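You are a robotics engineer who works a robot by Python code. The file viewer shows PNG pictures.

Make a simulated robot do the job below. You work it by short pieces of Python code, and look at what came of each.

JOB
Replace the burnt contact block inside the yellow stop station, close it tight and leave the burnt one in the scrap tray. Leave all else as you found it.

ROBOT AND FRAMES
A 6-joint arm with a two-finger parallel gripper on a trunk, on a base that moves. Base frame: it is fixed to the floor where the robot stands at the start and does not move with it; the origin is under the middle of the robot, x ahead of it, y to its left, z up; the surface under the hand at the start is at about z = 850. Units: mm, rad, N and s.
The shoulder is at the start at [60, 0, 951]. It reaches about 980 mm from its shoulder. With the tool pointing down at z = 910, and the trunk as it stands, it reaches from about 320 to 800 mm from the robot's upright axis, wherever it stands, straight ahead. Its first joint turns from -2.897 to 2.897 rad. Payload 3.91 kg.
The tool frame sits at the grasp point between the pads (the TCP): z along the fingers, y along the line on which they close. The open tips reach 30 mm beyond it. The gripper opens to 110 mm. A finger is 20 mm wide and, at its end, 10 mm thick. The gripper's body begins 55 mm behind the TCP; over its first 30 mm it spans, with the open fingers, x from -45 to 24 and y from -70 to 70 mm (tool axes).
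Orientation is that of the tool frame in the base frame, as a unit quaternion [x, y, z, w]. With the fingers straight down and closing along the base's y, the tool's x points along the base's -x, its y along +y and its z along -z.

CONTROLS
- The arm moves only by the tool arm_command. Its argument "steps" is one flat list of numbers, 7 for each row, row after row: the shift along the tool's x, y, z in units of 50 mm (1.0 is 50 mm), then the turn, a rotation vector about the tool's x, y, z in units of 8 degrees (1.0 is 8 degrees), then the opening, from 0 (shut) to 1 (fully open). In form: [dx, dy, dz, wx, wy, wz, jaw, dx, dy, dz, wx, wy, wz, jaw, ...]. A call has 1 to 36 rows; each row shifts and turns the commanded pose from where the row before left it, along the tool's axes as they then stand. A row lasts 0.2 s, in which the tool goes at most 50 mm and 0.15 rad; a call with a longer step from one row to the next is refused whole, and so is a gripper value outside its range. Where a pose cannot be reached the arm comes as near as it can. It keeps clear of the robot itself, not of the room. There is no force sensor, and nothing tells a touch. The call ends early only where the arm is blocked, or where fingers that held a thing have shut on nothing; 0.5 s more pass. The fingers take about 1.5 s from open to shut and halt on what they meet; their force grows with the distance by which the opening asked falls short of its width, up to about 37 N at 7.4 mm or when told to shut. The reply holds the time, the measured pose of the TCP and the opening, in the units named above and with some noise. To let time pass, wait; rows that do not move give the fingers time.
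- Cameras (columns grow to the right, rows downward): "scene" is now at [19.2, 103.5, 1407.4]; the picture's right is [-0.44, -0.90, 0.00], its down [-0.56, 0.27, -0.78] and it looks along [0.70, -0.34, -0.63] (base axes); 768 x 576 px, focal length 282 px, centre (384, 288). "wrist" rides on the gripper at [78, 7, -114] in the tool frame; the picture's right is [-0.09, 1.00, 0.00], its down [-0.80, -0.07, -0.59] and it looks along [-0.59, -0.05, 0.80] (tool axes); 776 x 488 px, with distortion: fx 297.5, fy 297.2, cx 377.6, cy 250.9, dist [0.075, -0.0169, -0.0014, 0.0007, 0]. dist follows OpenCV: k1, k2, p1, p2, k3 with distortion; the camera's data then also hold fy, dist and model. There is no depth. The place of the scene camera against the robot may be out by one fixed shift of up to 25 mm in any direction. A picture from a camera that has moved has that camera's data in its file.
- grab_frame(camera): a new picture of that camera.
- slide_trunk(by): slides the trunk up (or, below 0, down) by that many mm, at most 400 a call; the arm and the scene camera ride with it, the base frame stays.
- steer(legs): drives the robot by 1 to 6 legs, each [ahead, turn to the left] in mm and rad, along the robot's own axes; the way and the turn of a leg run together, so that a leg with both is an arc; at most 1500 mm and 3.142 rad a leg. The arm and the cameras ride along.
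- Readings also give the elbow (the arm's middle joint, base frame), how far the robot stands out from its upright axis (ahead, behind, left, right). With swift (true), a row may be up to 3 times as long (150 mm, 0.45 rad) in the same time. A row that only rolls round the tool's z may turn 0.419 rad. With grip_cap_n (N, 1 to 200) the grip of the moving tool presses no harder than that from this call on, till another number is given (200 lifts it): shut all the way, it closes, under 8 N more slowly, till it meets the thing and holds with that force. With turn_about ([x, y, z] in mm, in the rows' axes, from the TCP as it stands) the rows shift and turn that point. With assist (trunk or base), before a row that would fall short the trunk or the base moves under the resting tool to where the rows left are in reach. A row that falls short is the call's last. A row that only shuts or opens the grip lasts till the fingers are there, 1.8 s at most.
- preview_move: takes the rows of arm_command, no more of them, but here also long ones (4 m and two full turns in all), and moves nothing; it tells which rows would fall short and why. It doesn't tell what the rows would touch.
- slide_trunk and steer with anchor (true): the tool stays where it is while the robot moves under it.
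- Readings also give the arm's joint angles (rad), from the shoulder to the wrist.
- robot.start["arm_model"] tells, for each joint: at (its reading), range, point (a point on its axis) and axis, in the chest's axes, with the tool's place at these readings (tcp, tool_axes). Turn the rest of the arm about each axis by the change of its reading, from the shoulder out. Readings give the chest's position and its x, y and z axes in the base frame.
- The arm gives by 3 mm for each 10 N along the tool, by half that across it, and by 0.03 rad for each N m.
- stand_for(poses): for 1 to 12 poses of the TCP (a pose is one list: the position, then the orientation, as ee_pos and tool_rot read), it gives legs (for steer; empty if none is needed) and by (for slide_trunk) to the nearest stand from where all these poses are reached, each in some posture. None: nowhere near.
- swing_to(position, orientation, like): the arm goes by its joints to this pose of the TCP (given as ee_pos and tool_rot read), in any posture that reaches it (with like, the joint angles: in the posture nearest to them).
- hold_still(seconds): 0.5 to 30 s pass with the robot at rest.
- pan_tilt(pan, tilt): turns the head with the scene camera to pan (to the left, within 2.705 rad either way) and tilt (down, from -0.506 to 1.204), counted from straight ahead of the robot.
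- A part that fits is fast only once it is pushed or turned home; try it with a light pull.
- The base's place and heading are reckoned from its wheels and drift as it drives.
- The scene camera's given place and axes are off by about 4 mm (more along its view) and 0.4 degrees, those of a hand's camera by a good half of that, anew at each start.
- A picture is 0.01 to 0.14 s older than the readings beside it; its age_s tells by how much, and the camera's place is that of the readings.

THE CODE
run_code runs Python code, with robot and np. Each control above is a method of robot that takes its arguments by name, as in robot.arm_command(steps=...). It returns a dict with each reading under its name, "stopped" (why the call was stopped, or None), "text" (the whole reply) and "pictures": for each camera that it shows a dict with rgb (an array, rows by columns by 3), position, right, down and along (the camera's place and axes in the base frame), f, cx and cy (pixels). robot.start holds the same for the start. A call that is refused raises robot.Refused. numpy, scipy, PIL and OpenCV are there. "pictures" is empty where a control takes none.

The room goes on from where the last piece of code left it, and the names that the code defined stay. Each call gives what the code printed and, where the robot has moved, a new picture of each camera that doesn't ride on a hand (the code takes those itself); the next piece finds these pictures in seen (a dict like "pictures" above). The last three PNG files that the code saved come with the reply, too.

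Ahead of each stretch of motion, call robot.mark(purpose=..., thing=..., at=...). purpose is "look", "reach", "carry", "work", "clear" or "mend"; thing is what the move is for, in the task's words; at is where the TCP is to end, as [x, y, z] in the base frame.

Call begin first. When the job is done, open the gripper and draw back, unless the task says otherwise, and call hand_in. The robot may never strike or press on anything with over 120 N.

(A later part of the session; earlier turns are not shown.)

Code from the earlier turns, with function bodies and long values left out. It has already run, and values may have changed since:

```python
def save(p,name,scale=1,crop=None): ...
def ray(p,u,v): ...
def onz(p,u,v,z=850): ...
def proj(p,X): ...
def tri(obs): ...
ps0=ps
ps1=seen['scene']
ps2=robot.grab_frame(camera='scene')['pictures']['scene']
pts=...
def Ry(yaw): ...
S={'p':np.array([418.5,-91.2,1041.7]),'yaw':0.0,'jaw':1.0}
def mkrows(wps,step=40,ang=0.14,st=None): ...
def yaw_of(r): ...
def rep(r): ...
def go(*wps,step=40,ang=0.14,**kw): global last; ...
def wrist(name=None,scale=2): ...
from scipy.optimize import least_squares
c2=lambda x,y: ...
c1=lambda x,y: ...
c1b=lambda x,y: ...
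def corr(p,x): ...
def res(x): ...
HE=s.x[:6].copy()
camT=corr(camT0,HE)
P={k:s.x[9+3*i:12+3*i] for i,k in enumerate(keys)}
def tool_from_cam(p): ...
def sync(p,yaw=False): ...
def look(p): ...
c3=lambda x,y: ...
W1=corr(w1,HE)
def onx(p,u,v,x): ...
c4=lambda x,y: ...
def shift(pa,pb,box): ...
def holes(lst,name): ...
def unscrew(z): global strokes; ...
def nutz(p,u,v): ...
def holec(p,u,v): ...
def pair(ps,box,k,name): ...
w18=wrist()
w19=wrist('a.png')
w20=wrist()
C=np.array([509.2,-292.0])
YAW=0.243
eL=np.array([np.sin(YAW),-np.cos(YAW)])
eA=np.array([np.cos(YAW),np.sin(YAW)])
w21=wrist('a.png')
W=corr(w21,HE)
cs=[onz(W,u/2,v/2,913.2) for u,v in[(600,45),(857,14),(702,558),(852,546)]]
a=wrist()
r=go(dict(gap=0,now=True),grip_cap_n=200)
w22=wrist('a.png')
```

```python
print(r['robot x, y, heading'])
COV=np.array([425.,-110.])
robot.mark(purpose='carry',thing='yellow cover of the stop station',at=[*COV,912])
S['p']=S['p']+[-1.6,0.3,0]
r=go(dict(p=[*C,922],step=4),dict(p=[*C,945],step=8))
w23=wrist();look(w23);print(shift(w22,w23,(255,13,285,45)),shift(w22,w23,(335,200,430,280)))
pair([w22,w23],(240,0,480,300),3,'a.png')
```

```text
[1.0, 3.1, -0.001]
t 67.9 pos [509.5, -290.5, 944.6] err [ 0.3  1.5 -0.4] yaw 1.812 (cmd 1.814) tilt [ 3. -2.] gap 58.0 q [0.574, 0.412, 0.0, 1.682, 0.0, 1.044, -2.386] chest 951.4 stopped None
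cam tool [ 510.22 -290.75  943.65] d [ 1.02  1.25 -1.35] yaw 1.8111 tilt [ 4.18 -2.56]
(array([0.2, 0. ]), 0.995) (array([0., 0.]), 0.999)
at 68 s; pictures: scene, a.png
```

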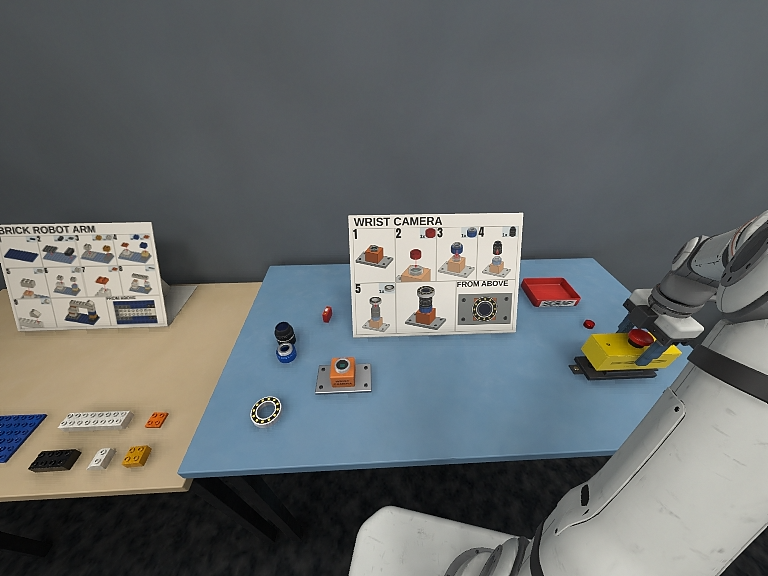

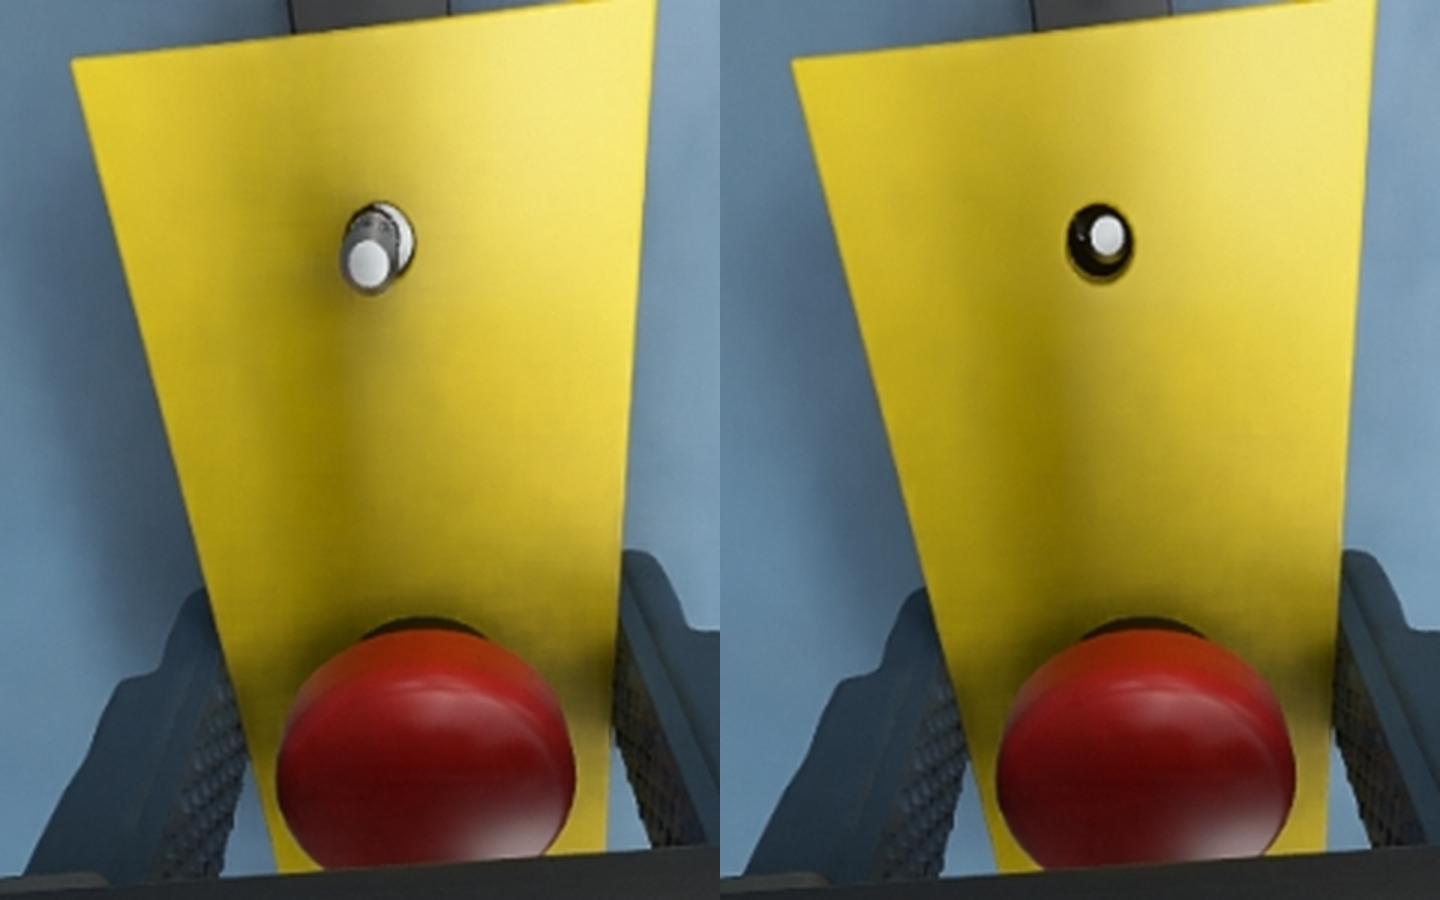

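```python
def atxy(p,u,v,xy):
    o,d=ray(p,u,v);t=((np.array(xy)-o[:2])@d[:2])/(d[:2]@d[:2]);return o+t*d
W=corr(w19,HE)
zb=atxy(W,517/2,471/2,P['RN'][:2]);zt=atxy(W,527/2,450/2,P['RN'][:2]);print(zb,zt,atxy(W,294/2,487/2,P['RF'][:2]),atxy(W,319/2,466/2,P['RF'][:2]),atxy(W,125/2,643/2,P['RF'][:2]))
r=go(dict(p=[*(C-[0.5,0]),1003],step=20),dict(p=[500,-268,1015],step=30),dict(p=[450,-160,1010],step=42),dict(p=[430,-120,985],step=30),dict(p=[*COV,955],step=35),dict(p=[*COV,922],step=18))
w24=wrist('a.png');look(w24);print(shift(w22,w24,(335,200,430,280)))
```

```text
[ 500.49 -375.12  862.79] [ 500.9  -375.34  852.77] [ 556.78 -361.51  863.28] [ 556.55 -361.29  852.89] [ 556.52 -361.25  914.45]
t 70.8 pos [424.0, -108.4, 921.5] err [-1.   1.6 -0.5] yaw 1.812 (cmd 1.814) tilt [ 3. -2.] gap 58.0 q [0.29, 0.101, 0.0, 2.196, -0.002, 0.84, -2.1] chest 951.4 stopped None
cam tool [ 424.77 -109.26  921.93] d [-0.23  0.74 -0.07] yaw 1.8104 tilt [ 5.06 -2.74]
(array([0.2, 0. ]), 0.992)
at 71 s; pictures: scene, a.png
```

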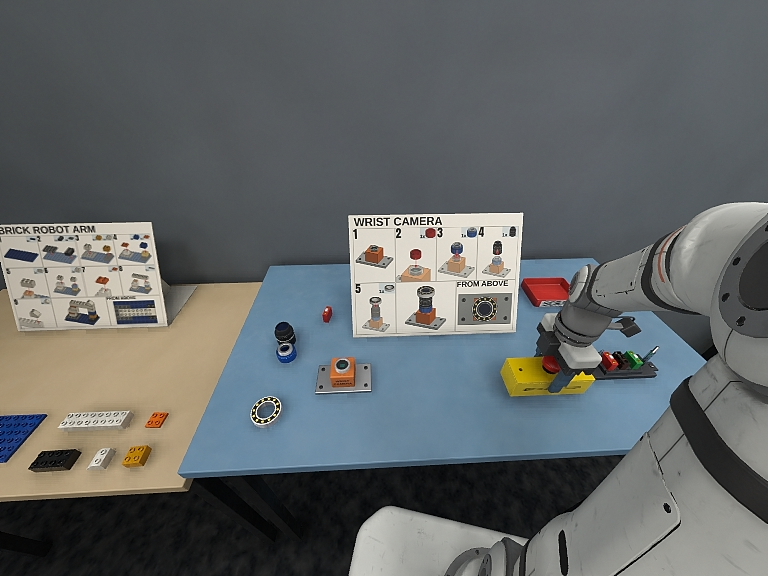

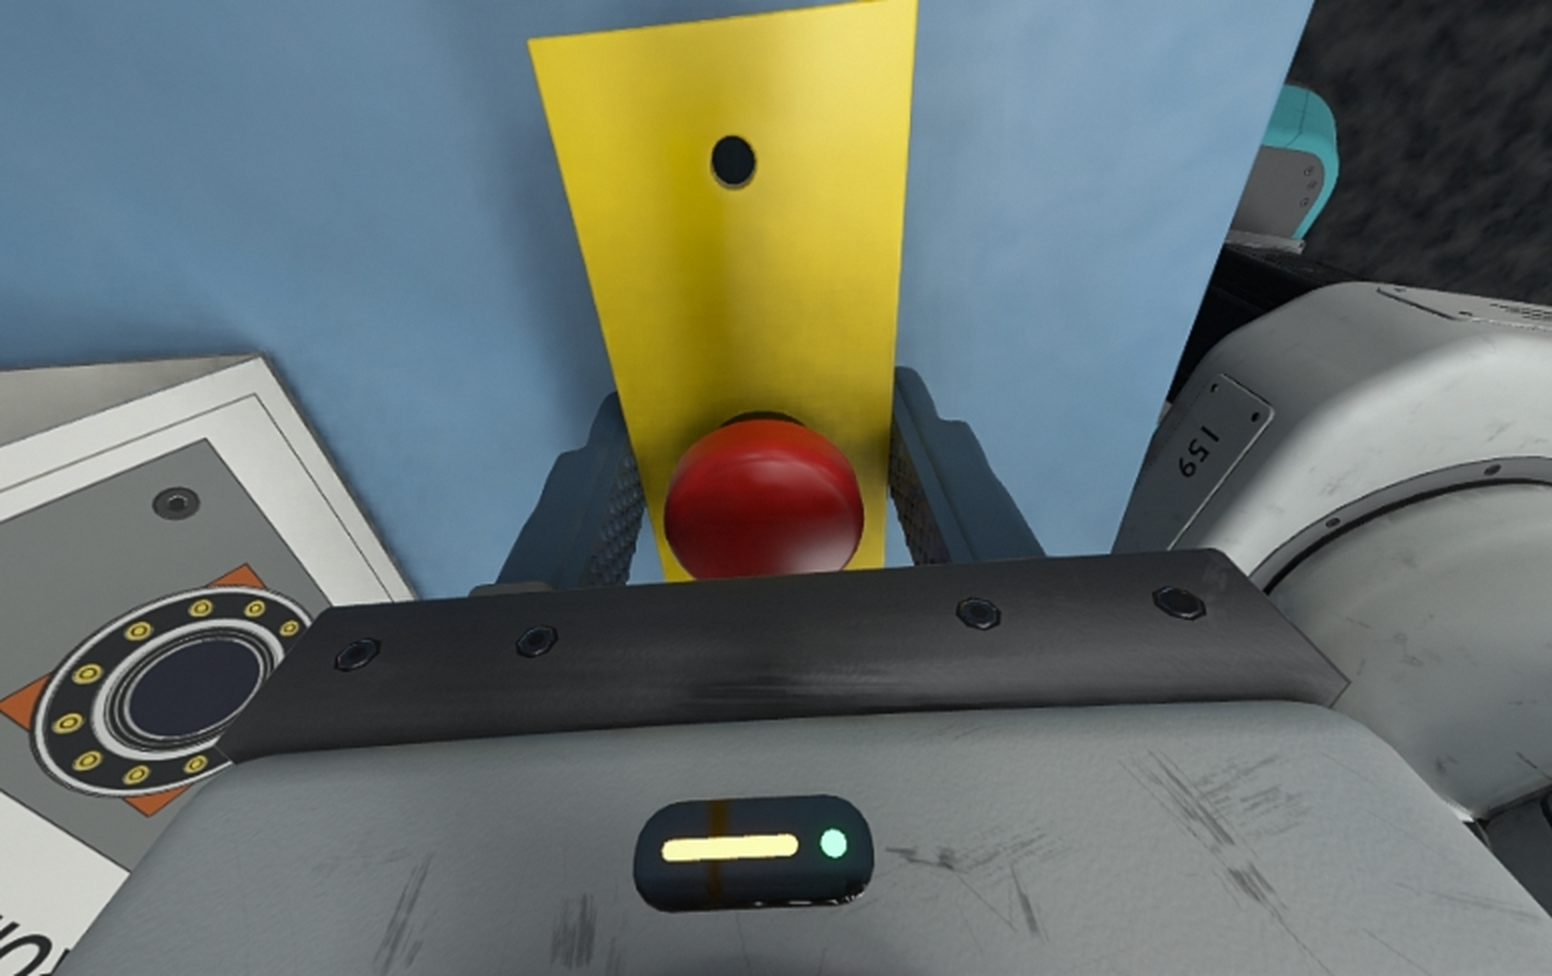

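```python
save(seen['scene'],'b.png',12,(585,335,675,390))
r=go(dict(p=[*COV,911],step=11),dict(p=[*COV,906.8],step=2.5))
a=wrist();look(a)
robot.mark(purpose='clear',thing='yellow cover of the stop station',at=[*COV,970])
r=go(dict(gap=76,now=True))
w25=wrist();print(shift(a,w25,(335,200,430,280)))
robot.mark(purpose='reach',thing='burnt contact block',at=[*C,975])
r=go(dict(p=[*COV,965],step=30),dict(p=[435,-135,985]),dict(p=[490,-255,988],gap=62,step=45),dict(p=[*C,972],gap=56,step=48))
w26=wrist('a.png');look(w26)
save(w26,'c.png',5,(280,30,480,270))
```

```text
t 71.8 pos [426.2, -108.6, 907.0] err [1.2 1.4 0.2] yaw 1.812 (cmd 1.814) tilt [ 3. -2.] gap 58.0 q [0.288, 0.127, 0.0, 2.213, -0.002, 0.798, -2.1] chest 951.4 stopped None
cam tool [ 425.44 -110.16  907.14] d [ 0.44 -0.16  0.34] yaw 1.8119 tilt [ 2.25 -1.71]
t 72.3 pos [426.4, -108.7, 906.6] err [ 1.4  1.3 -0.2] yaw 1.812 (cmd 1.814) tilt [ 3. -2.] gap 75.8 q [0.288, 0.129, 0.0, 2.213, -0.002, 0.796, -2.1] chest 951.4 stopped None
(array([ 0.4, -0.4]), 0.99)
t 74.3 pos [509.6, -291.4, 972.2] err [0.4 0.6 0.2] yaw 1.812 (cmd 1.814) tilt [-1. -2.] gap 55.9 q [0.572, 0.391, 0.0, 1.635, -0.003, 1.115, -2.386] chest 951.4 stopped None
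cam tool [ 511.65 -293.    970.9 ] d [ 2.45 -1.   -1.1 ] yaw 1.8119 tilt [ 0.62 -3.79]
at 74 s; pictures: scene, b.png, a.png, c.png
```

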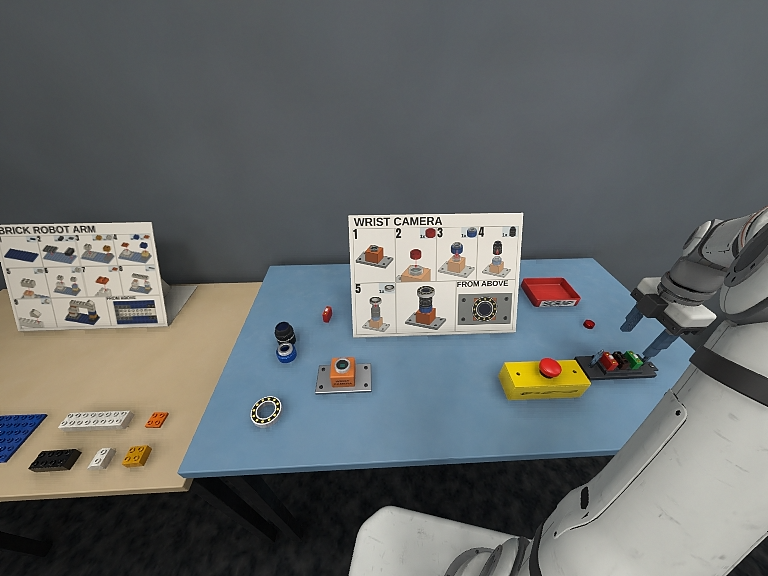

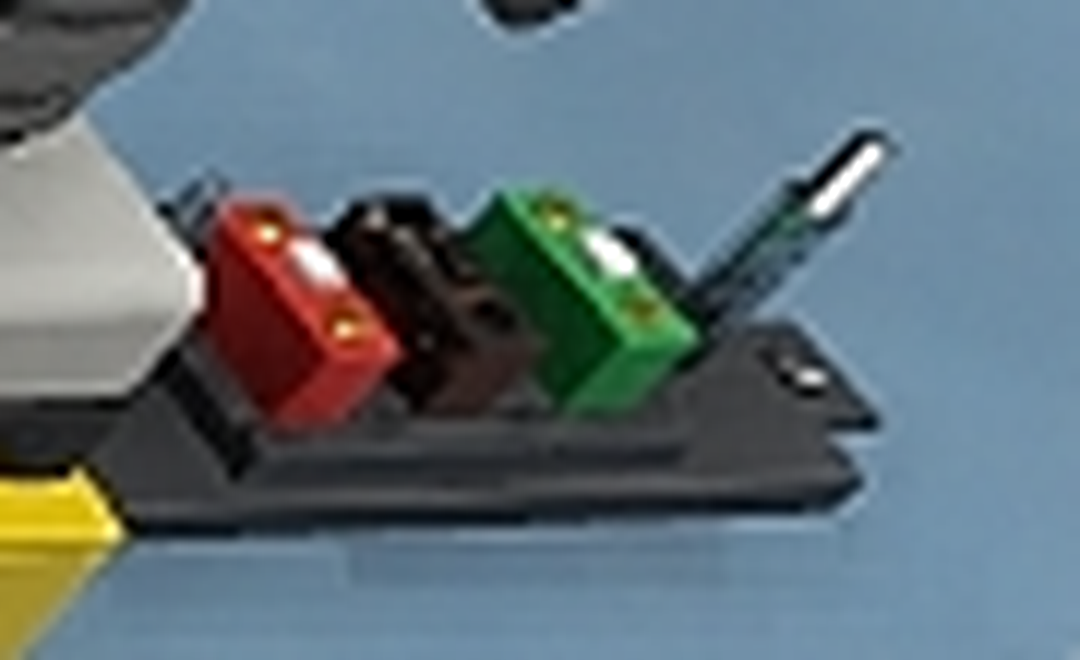

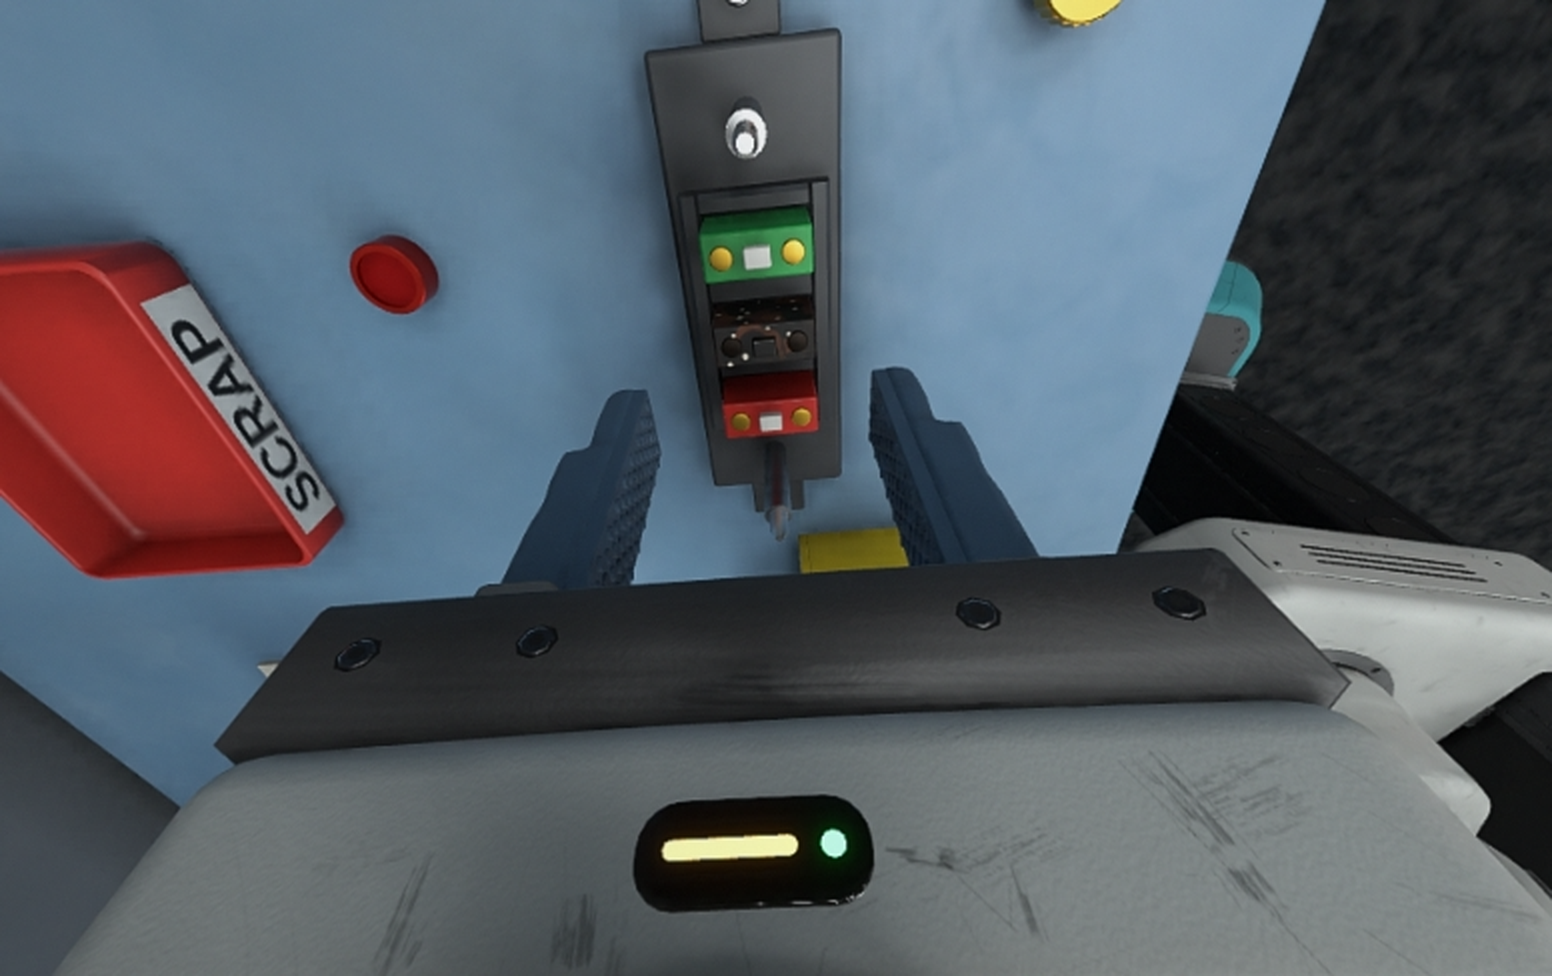

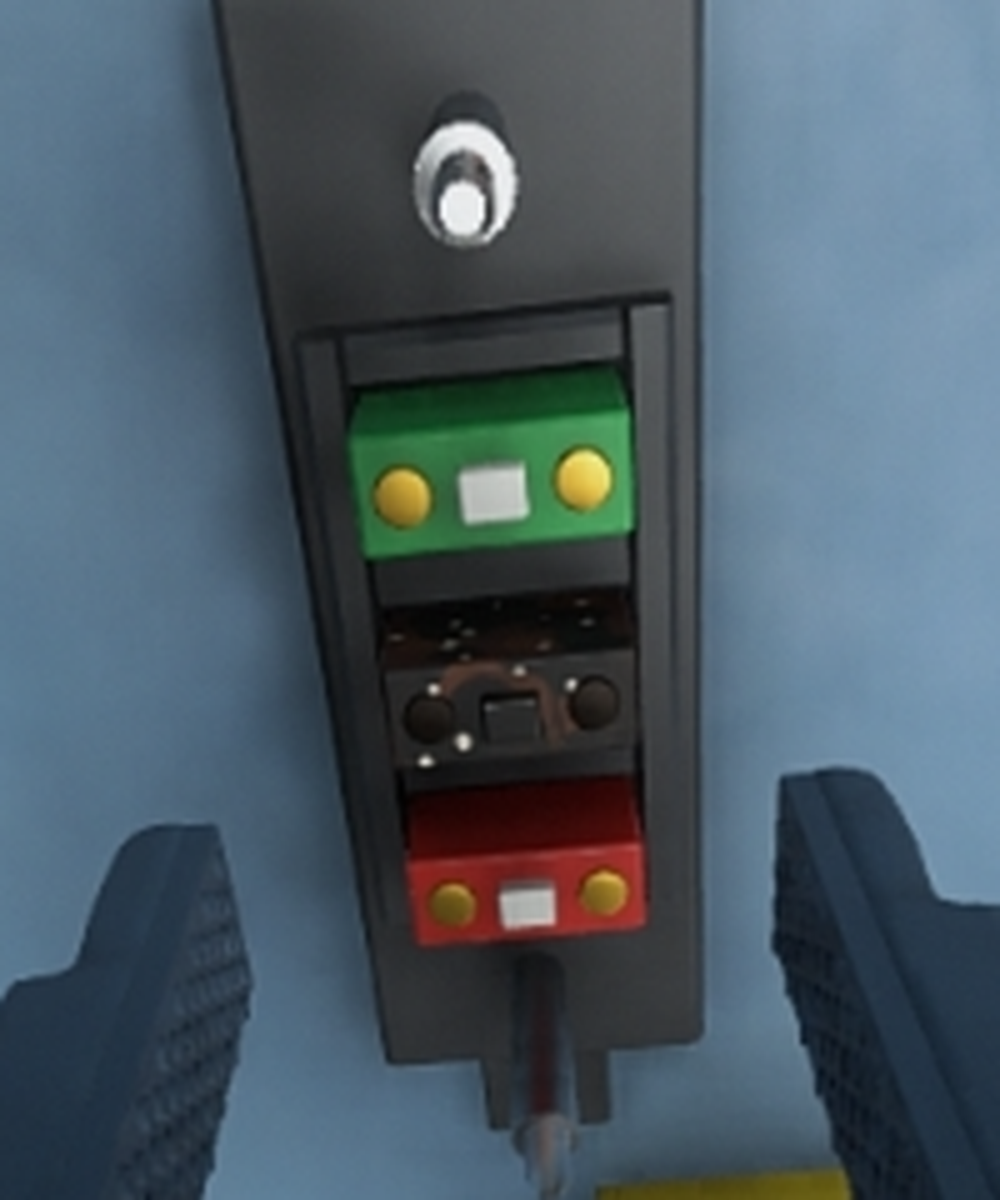

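```python
W26=corr(w26,HE);c=lambda x,y:(280+x/5,30+y/5)
def st(X): X=np.array(X);return np.array([(X[:2]-C)@eL,(X[:2]-C)@eA,X[2]])
print('plate',[st(onz(W26,*uv,861)) for uv in[(646/2,53/2),(840/2,30/2),c(387,1063),c(703,1040)]])
for z in(888,892,896,900):
    print(z,'green',[st(onz(W26,*c(*uv),z))[:2] for uv in[(350,434),(631,405),(366,559),(634,531)]])
    print(z,'red',[st(onz(W26,*c(*uv),z))[:2] for uv in[(409,859),(643,842),(420,947),(645,929)]])
    print(z,'burnt',[st(onz(W26,*c(*uv),z))[:2] for uv in[(383,672),(637,648),(395,770),(640,748)]])
for z in(866,870,874): print(z,'holder',[st(onz(W26,*c(*uv),z))[:2] for uv in[(298,340),(668,303),(362,393),(618,366),(408,795),(632,778)]])
print('stud',st(onz(W26,*c(462,208),924)),st(onz(W26,*c(466,183),910)),'pin',st(onz(W26,780/2,536/2,919)))
```

```text
plate [array([ 78.13,  28.34, 861.  ]), array([ 77.96, -27.7 , 861.  ]), array([-74.84,  29.06, 861.  ]), array([-75.22, -27.94, 861.  ])]
888 green [array([35.49, 17.2 ]), array([ 35.47, -16.61]), array([20.99, 17.38]), array([ 21.17, -16.55])]
888 red [array([-21.07,  17.2 ]), array([-21.58, -16.53]), array([-35.74,  17.38]), array([-35.85, -16.42])]
888 burnt [array([ 6.45, 17.21]), array([  6.46, -16.51]), array([-7.37, 17.43]), array([ -7.38, -16.51])]
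892 green [array([36.34, 16.79]), array([ 36.32, -16.33]), array([22.14, 16.96]), array([ 22.32, -16.27])]
892 red [array([-19.06,  16.79]), array([-19.55, -16.25]), array([-33.43,  16.96]), array([-33.54, -16.14])]
892 burnt [array([ 7.89, 16.8 ]), array([  7.9 , -16.23]), array([-5.64, 17.01]), array([ -5.65, -16.23])]
896 green [array([37.19, 16.37]), array([ 37.17, -16.05]), array([23.29, 16.54]), array([ 23.46, -15.99])]
896 red [array([-17.04,  16.37]), array([-17.53, -15.97]), array([-31.11,  16.54]), array([-31.22, -15.86])]
896 burnt [array([ 9.34, 16.38]), array([  9.35, -15.95]), array([-3.91, 16.6 ]), array([ -3.92, -15.96])]
900 green [array([38.04, 15.96]), array([ 38.02, -15.77]), array([24.43, 16.12]), array([ 24.6 , -15.71])]
900 red [array([-15.03,  15.96]), array([-15.51, -15.69]), array([-28.8 ,  16.13]), array([-28.9 , -15.59])]
900 burnt [array([10.79, 15.97]), array([ 10.79, -15.67]), array([-2.18, 16.18]), array([ -2.19, -15.68])]
866 holder [array([42.35, 24.49]), array([ 42.03, -23.18]), array([35.56, 17.16]), array([ 35.55, -16.6 ]), array([-21.17,  18.26]), array([-21.66, -16.67])]
870 holder [array([42.99, 23.98]), array([ 42.67, -22.81]), array([36.32, 16.79]), array([ 36.31, -16.35]), array([-19.36,  17.87]), array([-19.84, -16.42])]
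874 holder [array([43.62, 23.48]), array([ 43.31, -22.43]), array([37.08, 16.42]), array([ 37.07, -16.09]), array([-17.55,  17.48]), array([-18.02, -16.16])]
stud [ 60.52   0.61 924.  ] [ 61.05   0.33 910.  ] pin [-59.23   0.46 919.  ]
at 74 s; pictures: none, as the robot has not moved
```

```python
robot.mark(purpose='reach',thing='burnt contact block',at=[*C,903])
S['p']=S['p']+[1.0,-0.3,0]
r=go(dict(p=[*C,925],gap=50,step=25),dict(p=[*C,903],step=12))
w27=wrist();look(w27)
save(w27,'c.png',5,(280,60,480,290))
```

```text
t 75.5 pos [508.8, -289.5, 902.6] err [-0.4  2.5 -0.4] yaw 1.812 (cmd 1.814) tilt [-1. -4.] gap 49.8 q [0.574, 0.459, 0.0, 1.733, -0.003, 0.948, -2.384] chest 951.4 stopped None
cam tool [ 507.89 -291.54  901.52] d [-1.31  0.46 -1.48] yaw 1.8113 tilt [-0.36 -5.06]
at 75 s; pictures: scene, c.png
```

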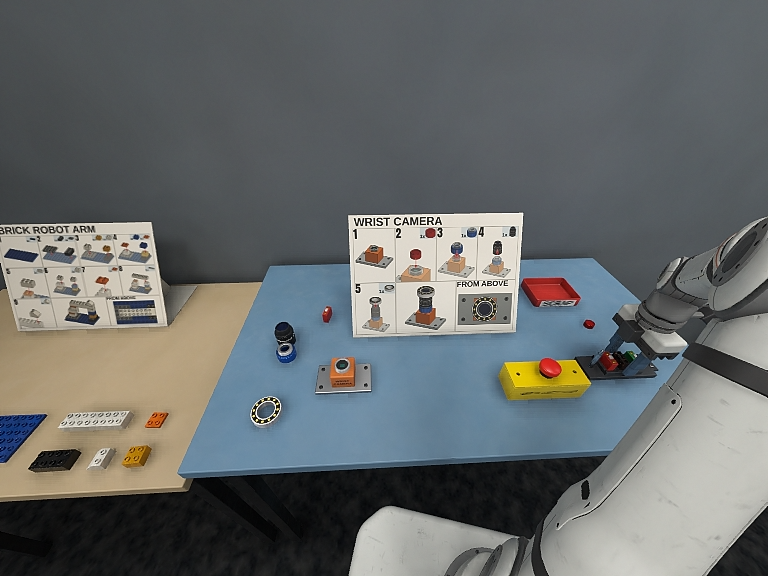

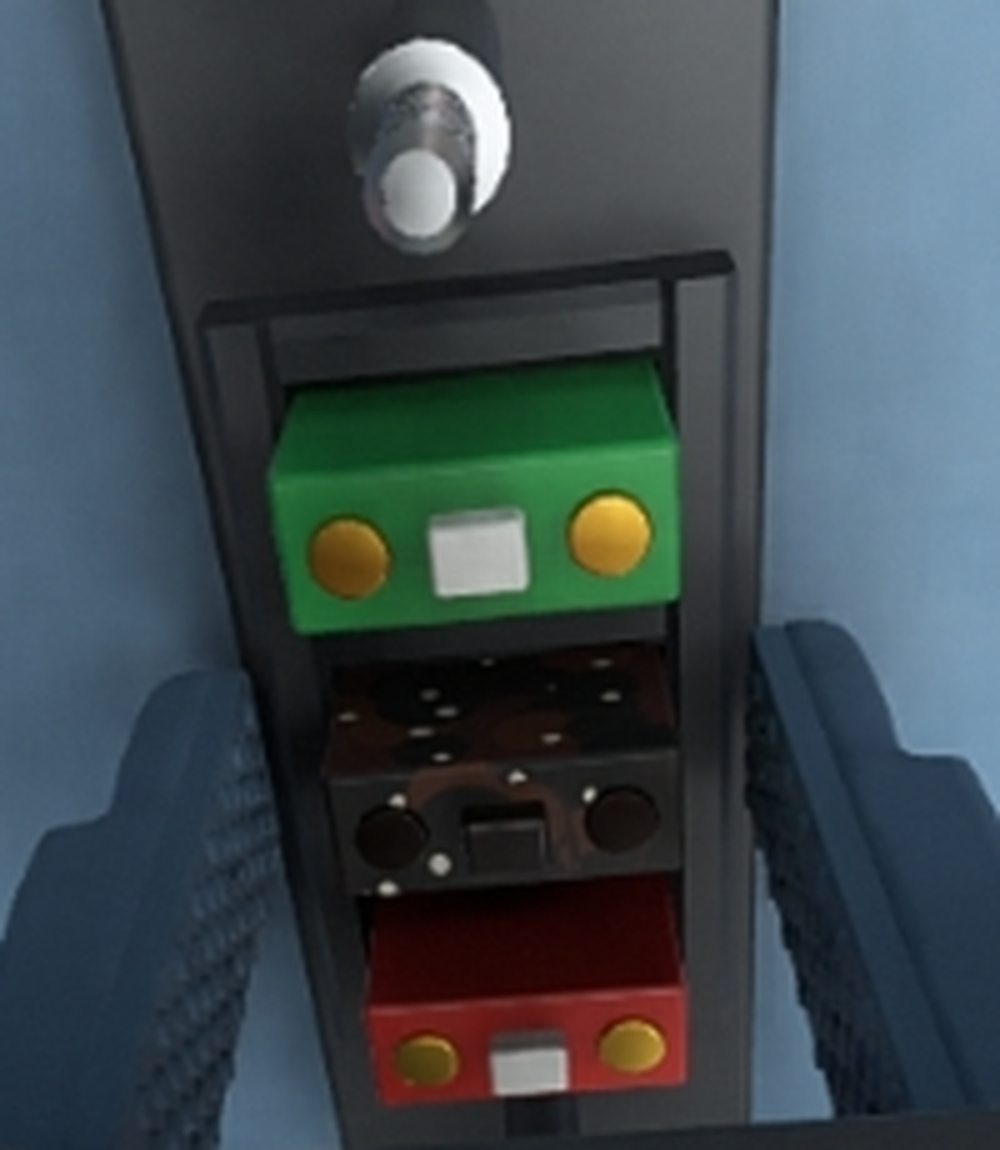

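```python
d=lambda x,y:(280+x/5,60+y/5)
f26={'g1':c(350,434),'g2':c(631,405),'g3':c(366,559),'g4':c(634,531),'r1':c(409,859),'r2':c(643,842),'r3':c(420,947),'r4':c(645,929),'gs1':c(403,497),'gs2':c(583,480),'rs1':c(452,904),'rs2':c(603,892),'stud':c(462,208),'h1':c(298,340),'h2':c(668,303),'gb1':c(362,393),'gb2':c(618,366),'gp':c(494,495)}
f27={'g1':d(269,482),'g2':d(678,441),'g3':d(294,637),'g4':d(679,600),'r1':d(367,1010),'r2':d(684,988),'r3':d(382,1107),'r4':d(686,1085),'gs1':d(349,558),'gs2':d(610,534),'rs1':d(426,1060),'rs2':d(632,1045),'stud':d(420,193),'h1':d(200,326),'h2':d(734,271),'gb1':d(296,395),'gb2':d(655,359),'gp':d(479,560)}
W27=corr(w27,HE)
for k in f26:
    X,e=tri([(W26,*f26[k]),(W27,*f27[k])]);print(k,st(X),e)
for z in (11,12,13,14):
    Q=np.array([onz(camT,*f27[k],z) for k in('g1','g2','g3','g4','r1','r2','r3','r4')]);print(z,Q.mean(0),Q[:4,0].mean()-Q[4:,0].mean(),Q[1::2,1].mean()-Q[::2,1].mean(),Q[:4,1].mean()-Q[4:,1].mean())
r=go(dict(gap=0,now=True))
w28=wrist();look(w28)
save(w28,'c.png',5,(280,60,480,290))
```

```text
g1 [ 36.37  15.49 895.07] [1.16, 1.16]
g2 [ 39.82 -15.9  907.7 ] [0.7, 0.7]
g3 [ 21.81  16.13 892.24] [0.9, 0.9]
g4 [ 24.54 -16.55 899.29] [0.8, 0.8]
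r1 [-17.85  15.46 894.94] [1.06, 1.06]
r2 [-17.21 -16.7  896.5 ] [0.77, 0.77]
r3 [-33.39  16.03 892.44] [0.91, 0.91]
r4 [-32.42 -16.87 893.81] [0.86, 0.86]
gs1 [ 28.8   10.36 893.32] [1.08, 1.08]
gs2 [ 30.9  -11.01 900.2 ] [0.99, 0.99]
rs1 [-25.8   10.36 894.12] [1.0, 1.0]
rs2 [-25.07 -11.16 895.27] [0.98, 0.98]
stud [ 60.03  -0.41 924.02] [1.13, 1.13]
h1 [ 41.75  23.8  866.52] [0.93, 0.93]
h2 [ 47.32 -21.12 896.12] [0.88, 0.88]
gb1 [ 35.46  16.02 868.59] [1.07, 1.07]
gb2 [ 39.9  -16.01 887.75] [0.81, 0.81]
gp [ 29.92  -0.66 899.81] [1.0, 1.0]
11 [ 0.2   0.18 11.  ] 56.22568335849887 33.5493444551896 -0.09611721119993533
12 [-0.42  0.14 12.  ] 56.68517253893579 33.82351739301981 -0.09690270309549032
13 [-1.03  0.1  13.  ] 57.1446617193727 34.09769033085002 -0.09768819499104353
14 [-1.65  0.06 14.  ] 57.6041508998096 34.37186326868023 -0.09847368688660207
t 76.2 pos [508.8, -289.5, 902.4] err [-0.4  2.5 -0.6] yaw 1.812 (cmd 1.814) tilt [-1. -4.] gap 32.6 q [0.572, 0.459, 0.0, 1.733, -0.003, 0.948, -2.384] chest 951.4 stopped None
cam tool [ 507.87 -291.44  901.31] d [-1.33  0.56 -1.69] yaw 1.8112 tilt [-0.56 -5.12]
at 76 s; pictures: scene, c.png
```

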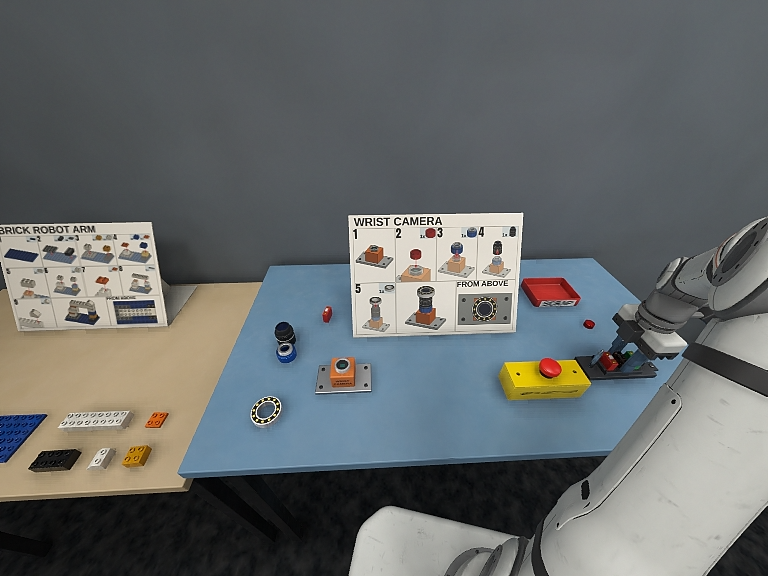

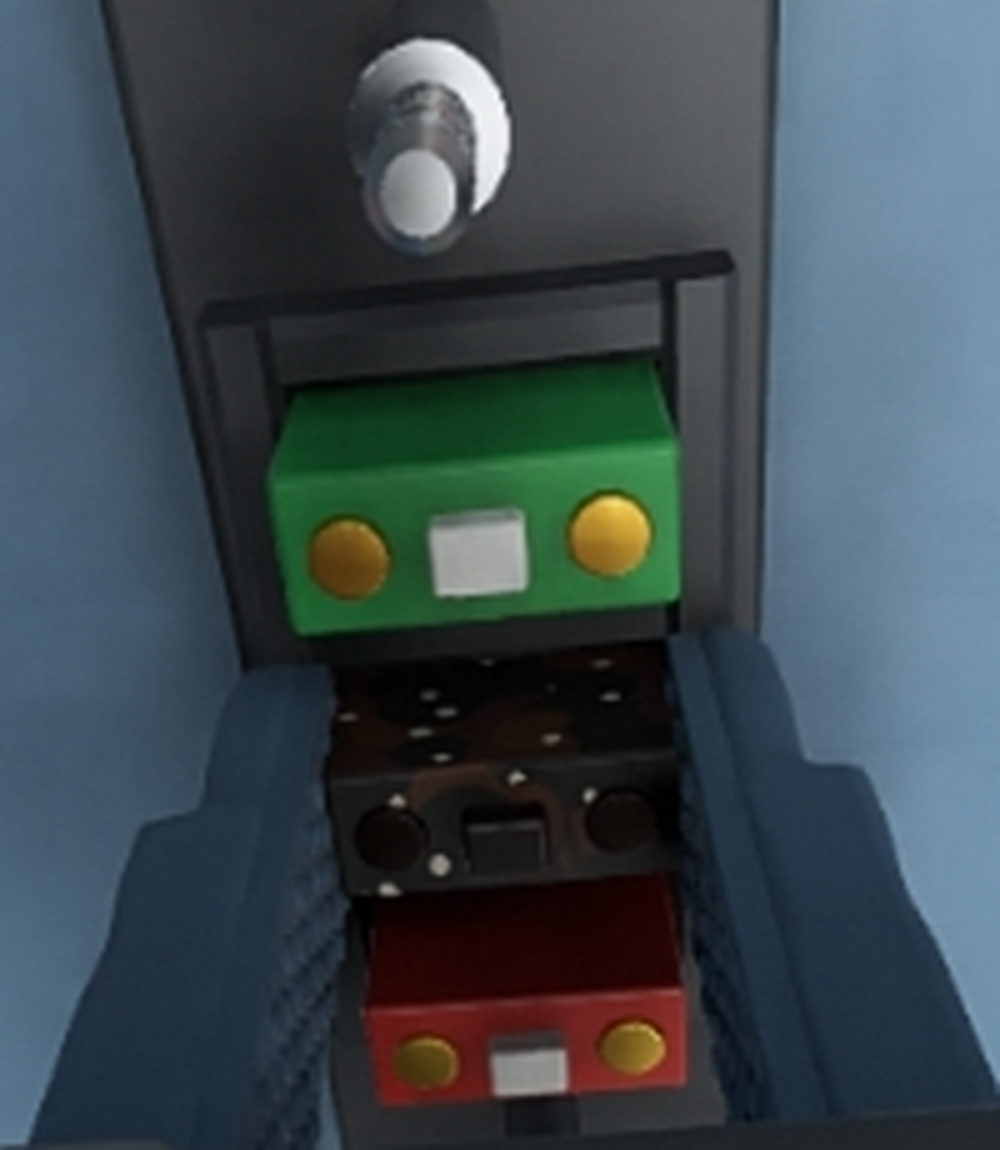

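```python
robot.mark(purpose='work',thing='burnt contact block',at=[*C,918])
r=go(dict(p=[*C,918],step=3))
w29=wrist();look(w29);print(shift(w28,w29,(350,195,412,240)))
save(w29,'c.png',5,(280,60,480,290))
```

```text
t 77.6 pos [509.0, -290.4, 918.2] err [-0.2  1.6  0.2] yaw 1.812 (cmd 1.814) tilt [-1. -4.] gap 32.6 q [0.572, 0.442, 0.0, 1.717, -0.003, 0.983, -2.384] chest 951.4 stopped None
cam tool [ 510.   -290.5   916.66] d [ 0.8   1.5  -1.34] yaw 1.8123 tilt [-1.32 -4.65]
(array([0., 0.]), 0.948)
at 78 s; pictures: scene, c.png
```

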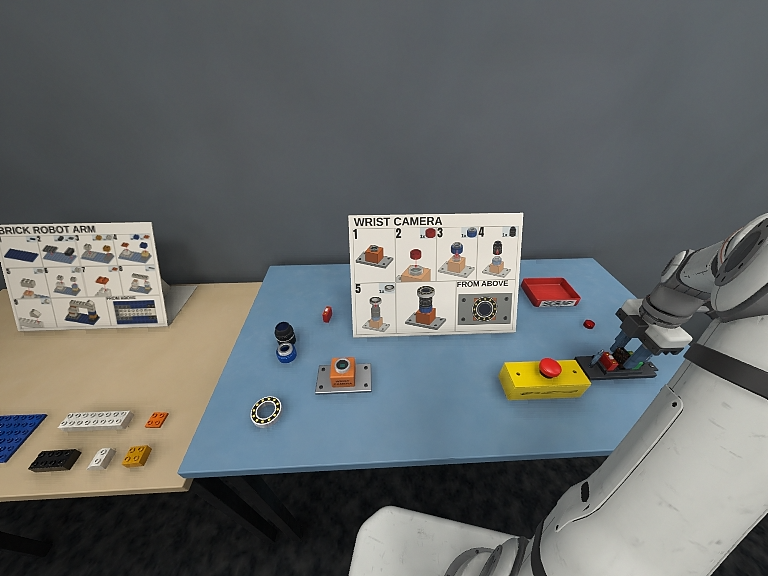

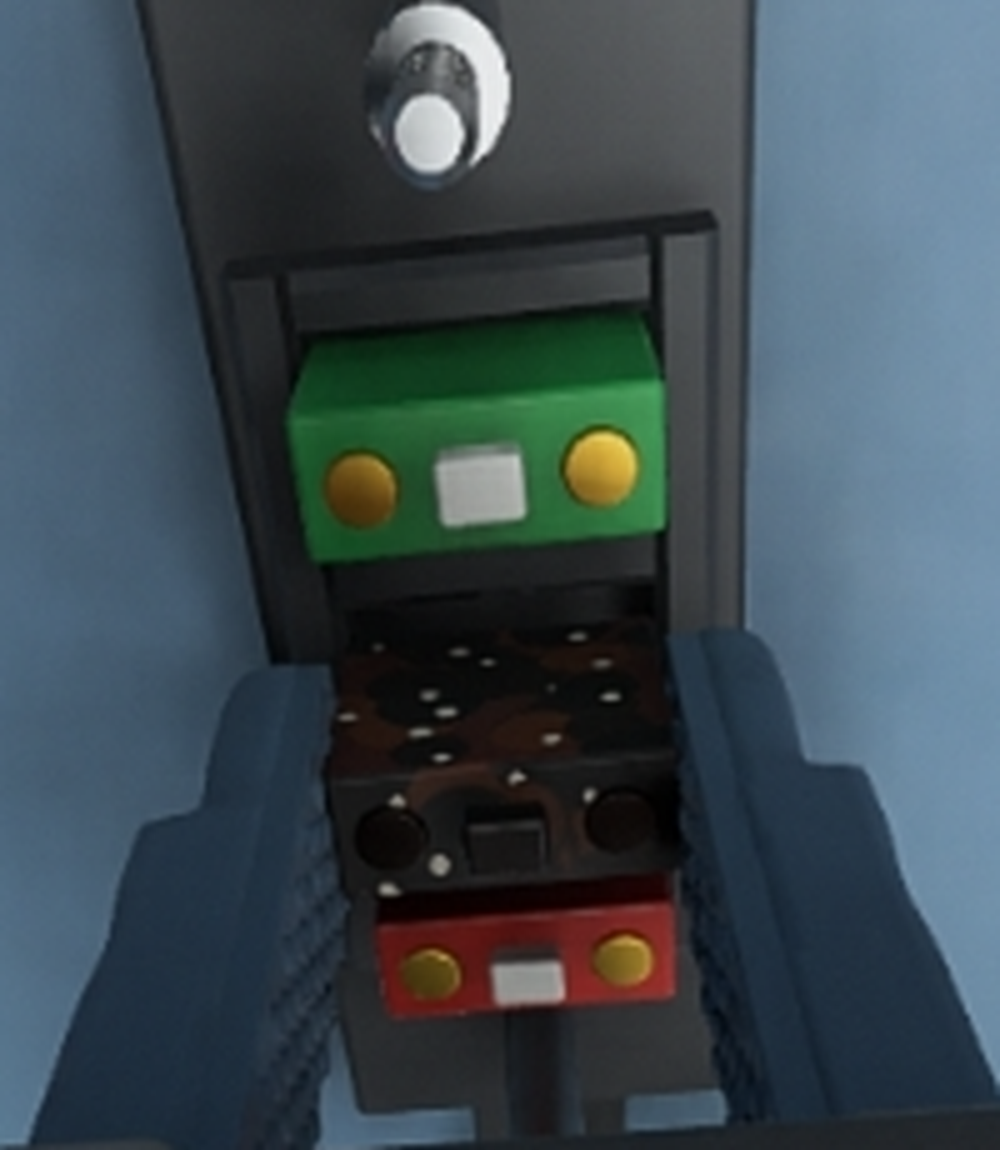

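```python
print(onx(camT,*d(500,627),6.6),onx(camT,*d(500,765),6.6))
T=np.array([752.,-218.])
wps=[dict(p=[*C,950],step=32),dict(p=[530,-287,972],step=35),dict(p=[715,-230,965],step=49),dict(p=[745,-220,945]),dict(p=[*T,910])]
rows,_=mkrows(wps+[dict(p=[*T,893])])
pv=robot.preview_move(steps=[float(x) for r_ in rows for x in r_]);print(pv['text'])
```

```text
[ 6.6   0.35 42.3 ] [ 6.6   0.09 11.67]
every row is in reach
at 78 s; pictures: scene
```

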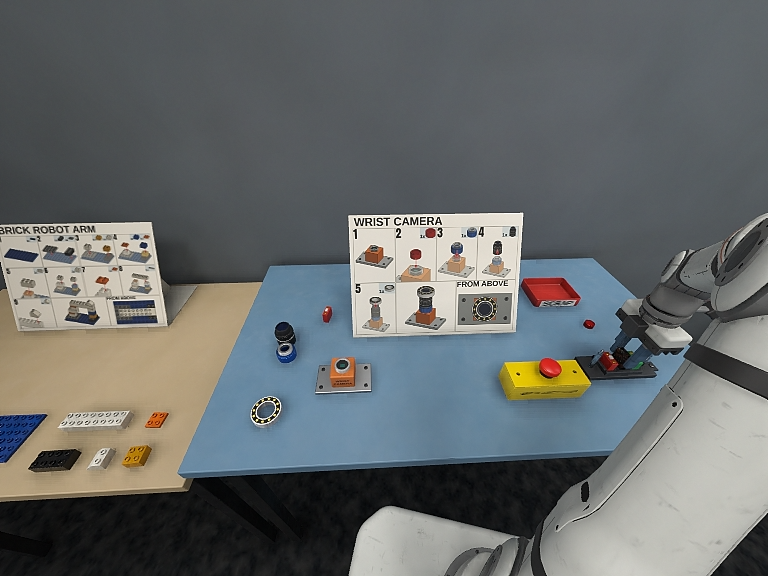

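```python
robot.mark(purpose='carry',thing='burnt contact block',at=[*T,895])
r=go(*wps[:-1],dict(p=[*T,922]))
w30=wrist('a.png');look(w30)
```

```text
t 79.8 pos [750.9, -214.6, 921.9] err [-1.1  3.4 -0.1] yaw 1.812 (cmd 1.814) tilt [-1. -4.] gap 32.6 q [0.302, 0.972, 0.0, 0.75, -0.003, 1.419, -2.115] chest 951.4 stopped None
cam tool [ 751.83 -216.38  921.62] d [-0.17  1.62 -0.38] yaw 1.8116 tilt [ 0.23 -3.66]
at 80 s; pictures: scene, a.png
```

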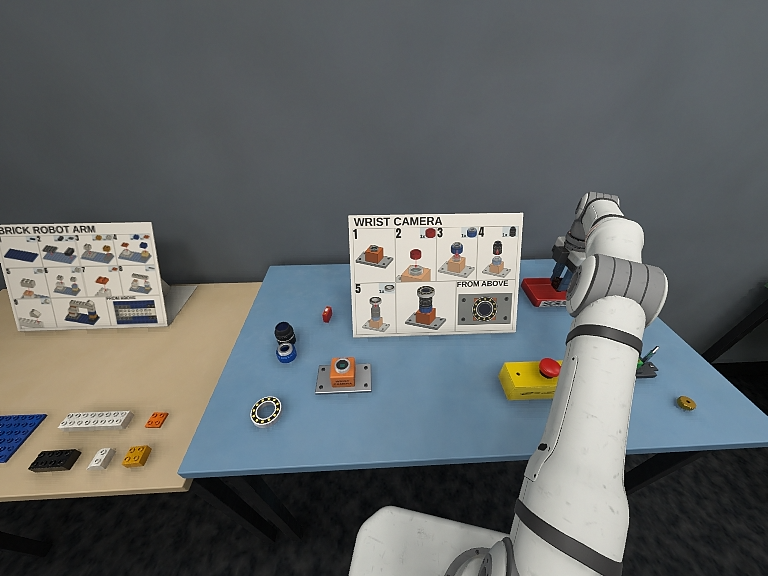

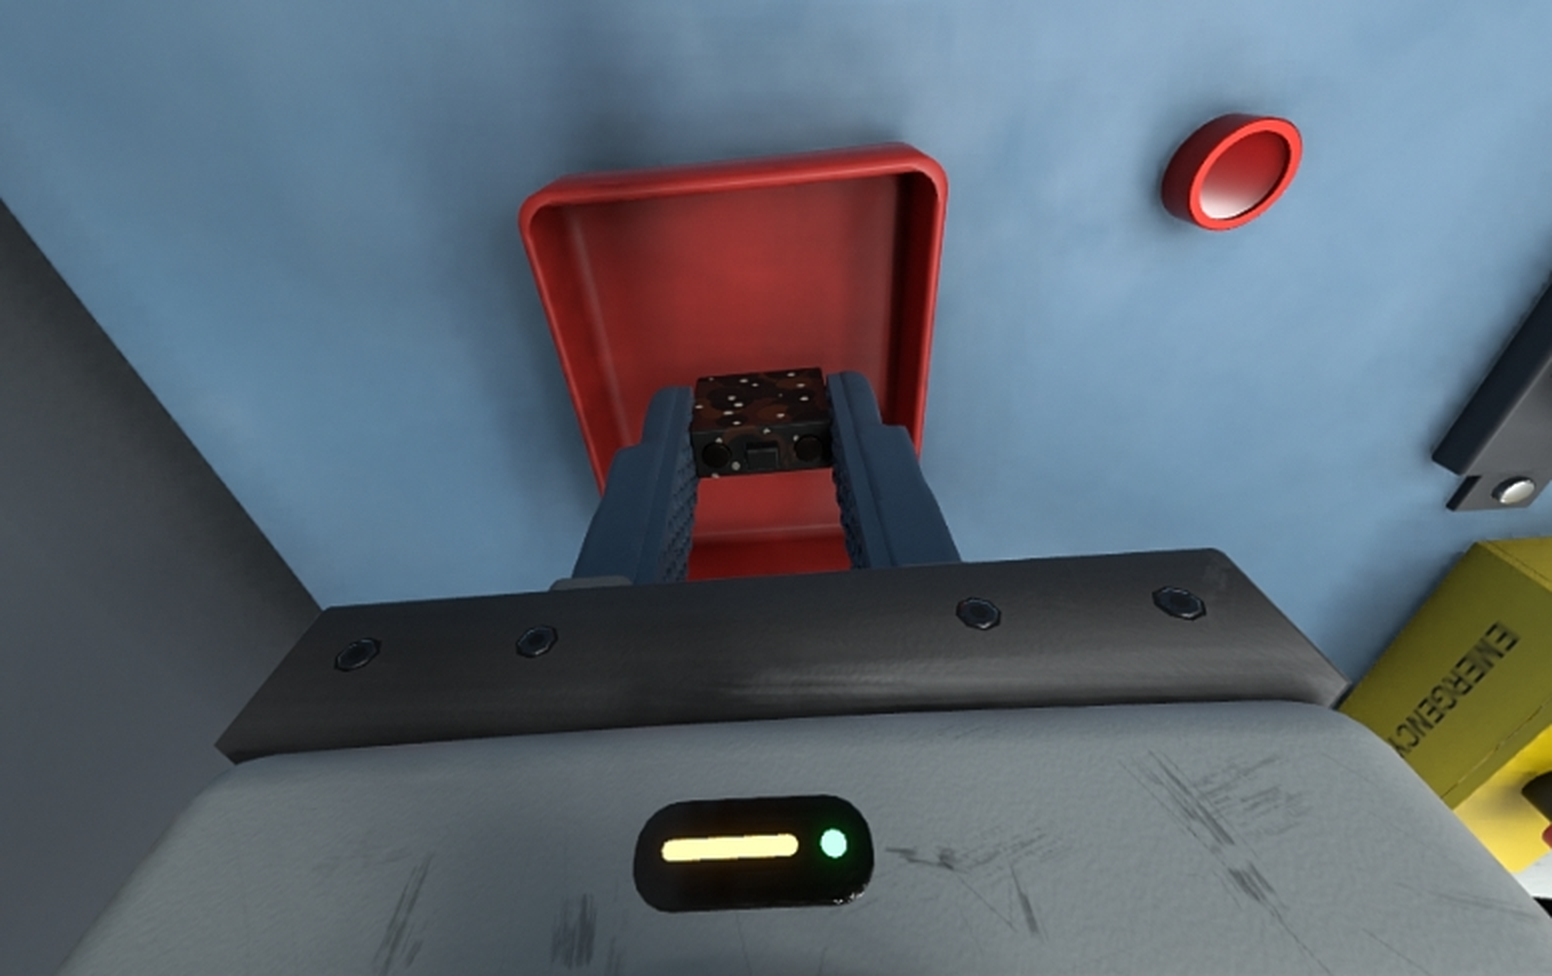

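```python
T=T+5*eA
robot.mark(purpose='carry',thing='burnt contact block',at=[*T,894])
r=go(dict(p=[*T,902],step=12),dict(p=[*T,893.5],step=3))
w31=wrist();look(w31);print(shift(w30,w31,(350,195,412,240)))
# scene camera shift
kn=[(P[k],pts[k][0]) for k in('LF','LN','RN','RF','nut','bolt')]+[(np.array([578.5,-85.4,851]),(516,332.5))]
def sh(p,x): q=dict(p);q['position']=p['position']+x;return q
s=least_squares(lambda x:np.concatenate([proj(sh(ps2,x),X)[0]-uv for X,uv in kn]+[x/30]),np.zeros(3));print(s.x,s.fun)
SH=s.x
for p,uv in((ps0,(110+292/12,370+287/12)),(ps1,(320+627/6,280+165/6))): print(onz(sh(p,SH),*uv,883))
p=sh(ps0,SH);A=onz(p,110+312/12,370+243/12,881);B=onz(p,110+290/12,370+350/12,881);print(A,B,np.arctan2(*(A-B)[[1,0]]))
A=onz(p,110+362/12,370+200/12,880);B=onz(p,110+332/12,370+372/12,880);print(A,B,np.arctan2(*(A-B)[[1,0]]))
print('board',[onz(sh(ps2,SH),*uv,850) for uv in((353,337),(516,332.5))])
print('board top',tri([(sh(ps0,SH),108,271),(sh(ps1,SH),471,221),(sh(ps2,SH),348,215)]))
# top corners on the board's side planes
for uvb,uvt in(((353,337),(348,215)),((516,332.5),(523,212))):
    b=onz(sh(ps2,SH),*uvb,850);o,dd=ray(sh(ps2,SH),*uvt);t=((b[:2]-o[:2])@eL)/(dd[:2]@eL);print(o+t*dd)
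save(ps2,'a.png',14,(305,295,350,335))
```

```text
t 81.2 pos [755.8, -214.3, 894.8] err [-1.05  2.5   1.3 ] yaw 1.815 (cmd 1.814) tilt [-1. -7.] gap 32.6 q [0.298, 1.004, 0.0, 0.761, -0.003, 1.375, -2.11] chest 951.5 stopped None
cam tool [ 756.77 -215.74  894.45] d [-0.08  1.05  0.95] yaw 1.8136 tilt [ 1.11 -5.74]
(array([0., 0.]), 0.968)
[  0.32 -12.92  13.88] [-0.34 -0.3  -0.15 -0.46  0.21  0.56  0.01 -0.02 -0.05  0.7   0.33 -0.45
  0.03 -0.13  0.01 -0.43  0.46]
[534.23 417.62 883.  ]
[529.31 418.44 883.  ]
[544.73 417.22 881.  ] [522.17 416.98 881.  ] 0.010827070935395299
[551.92 411.33 880.  ] [515.12 410.39 880.  ] 0.025526626429535917
board [array([478.83, 331.68, 850.  ]), array([578.94, -85.67, 850.  ])]
board top (array([ 671.42,  383.6 , 1094.47]), [2.95, 3.3, 0.47])
[ 634.02  370.15 1113.66]
[ 731.35  -47.89 1115.63]
at 81 s; pictures: scene, a.png
```

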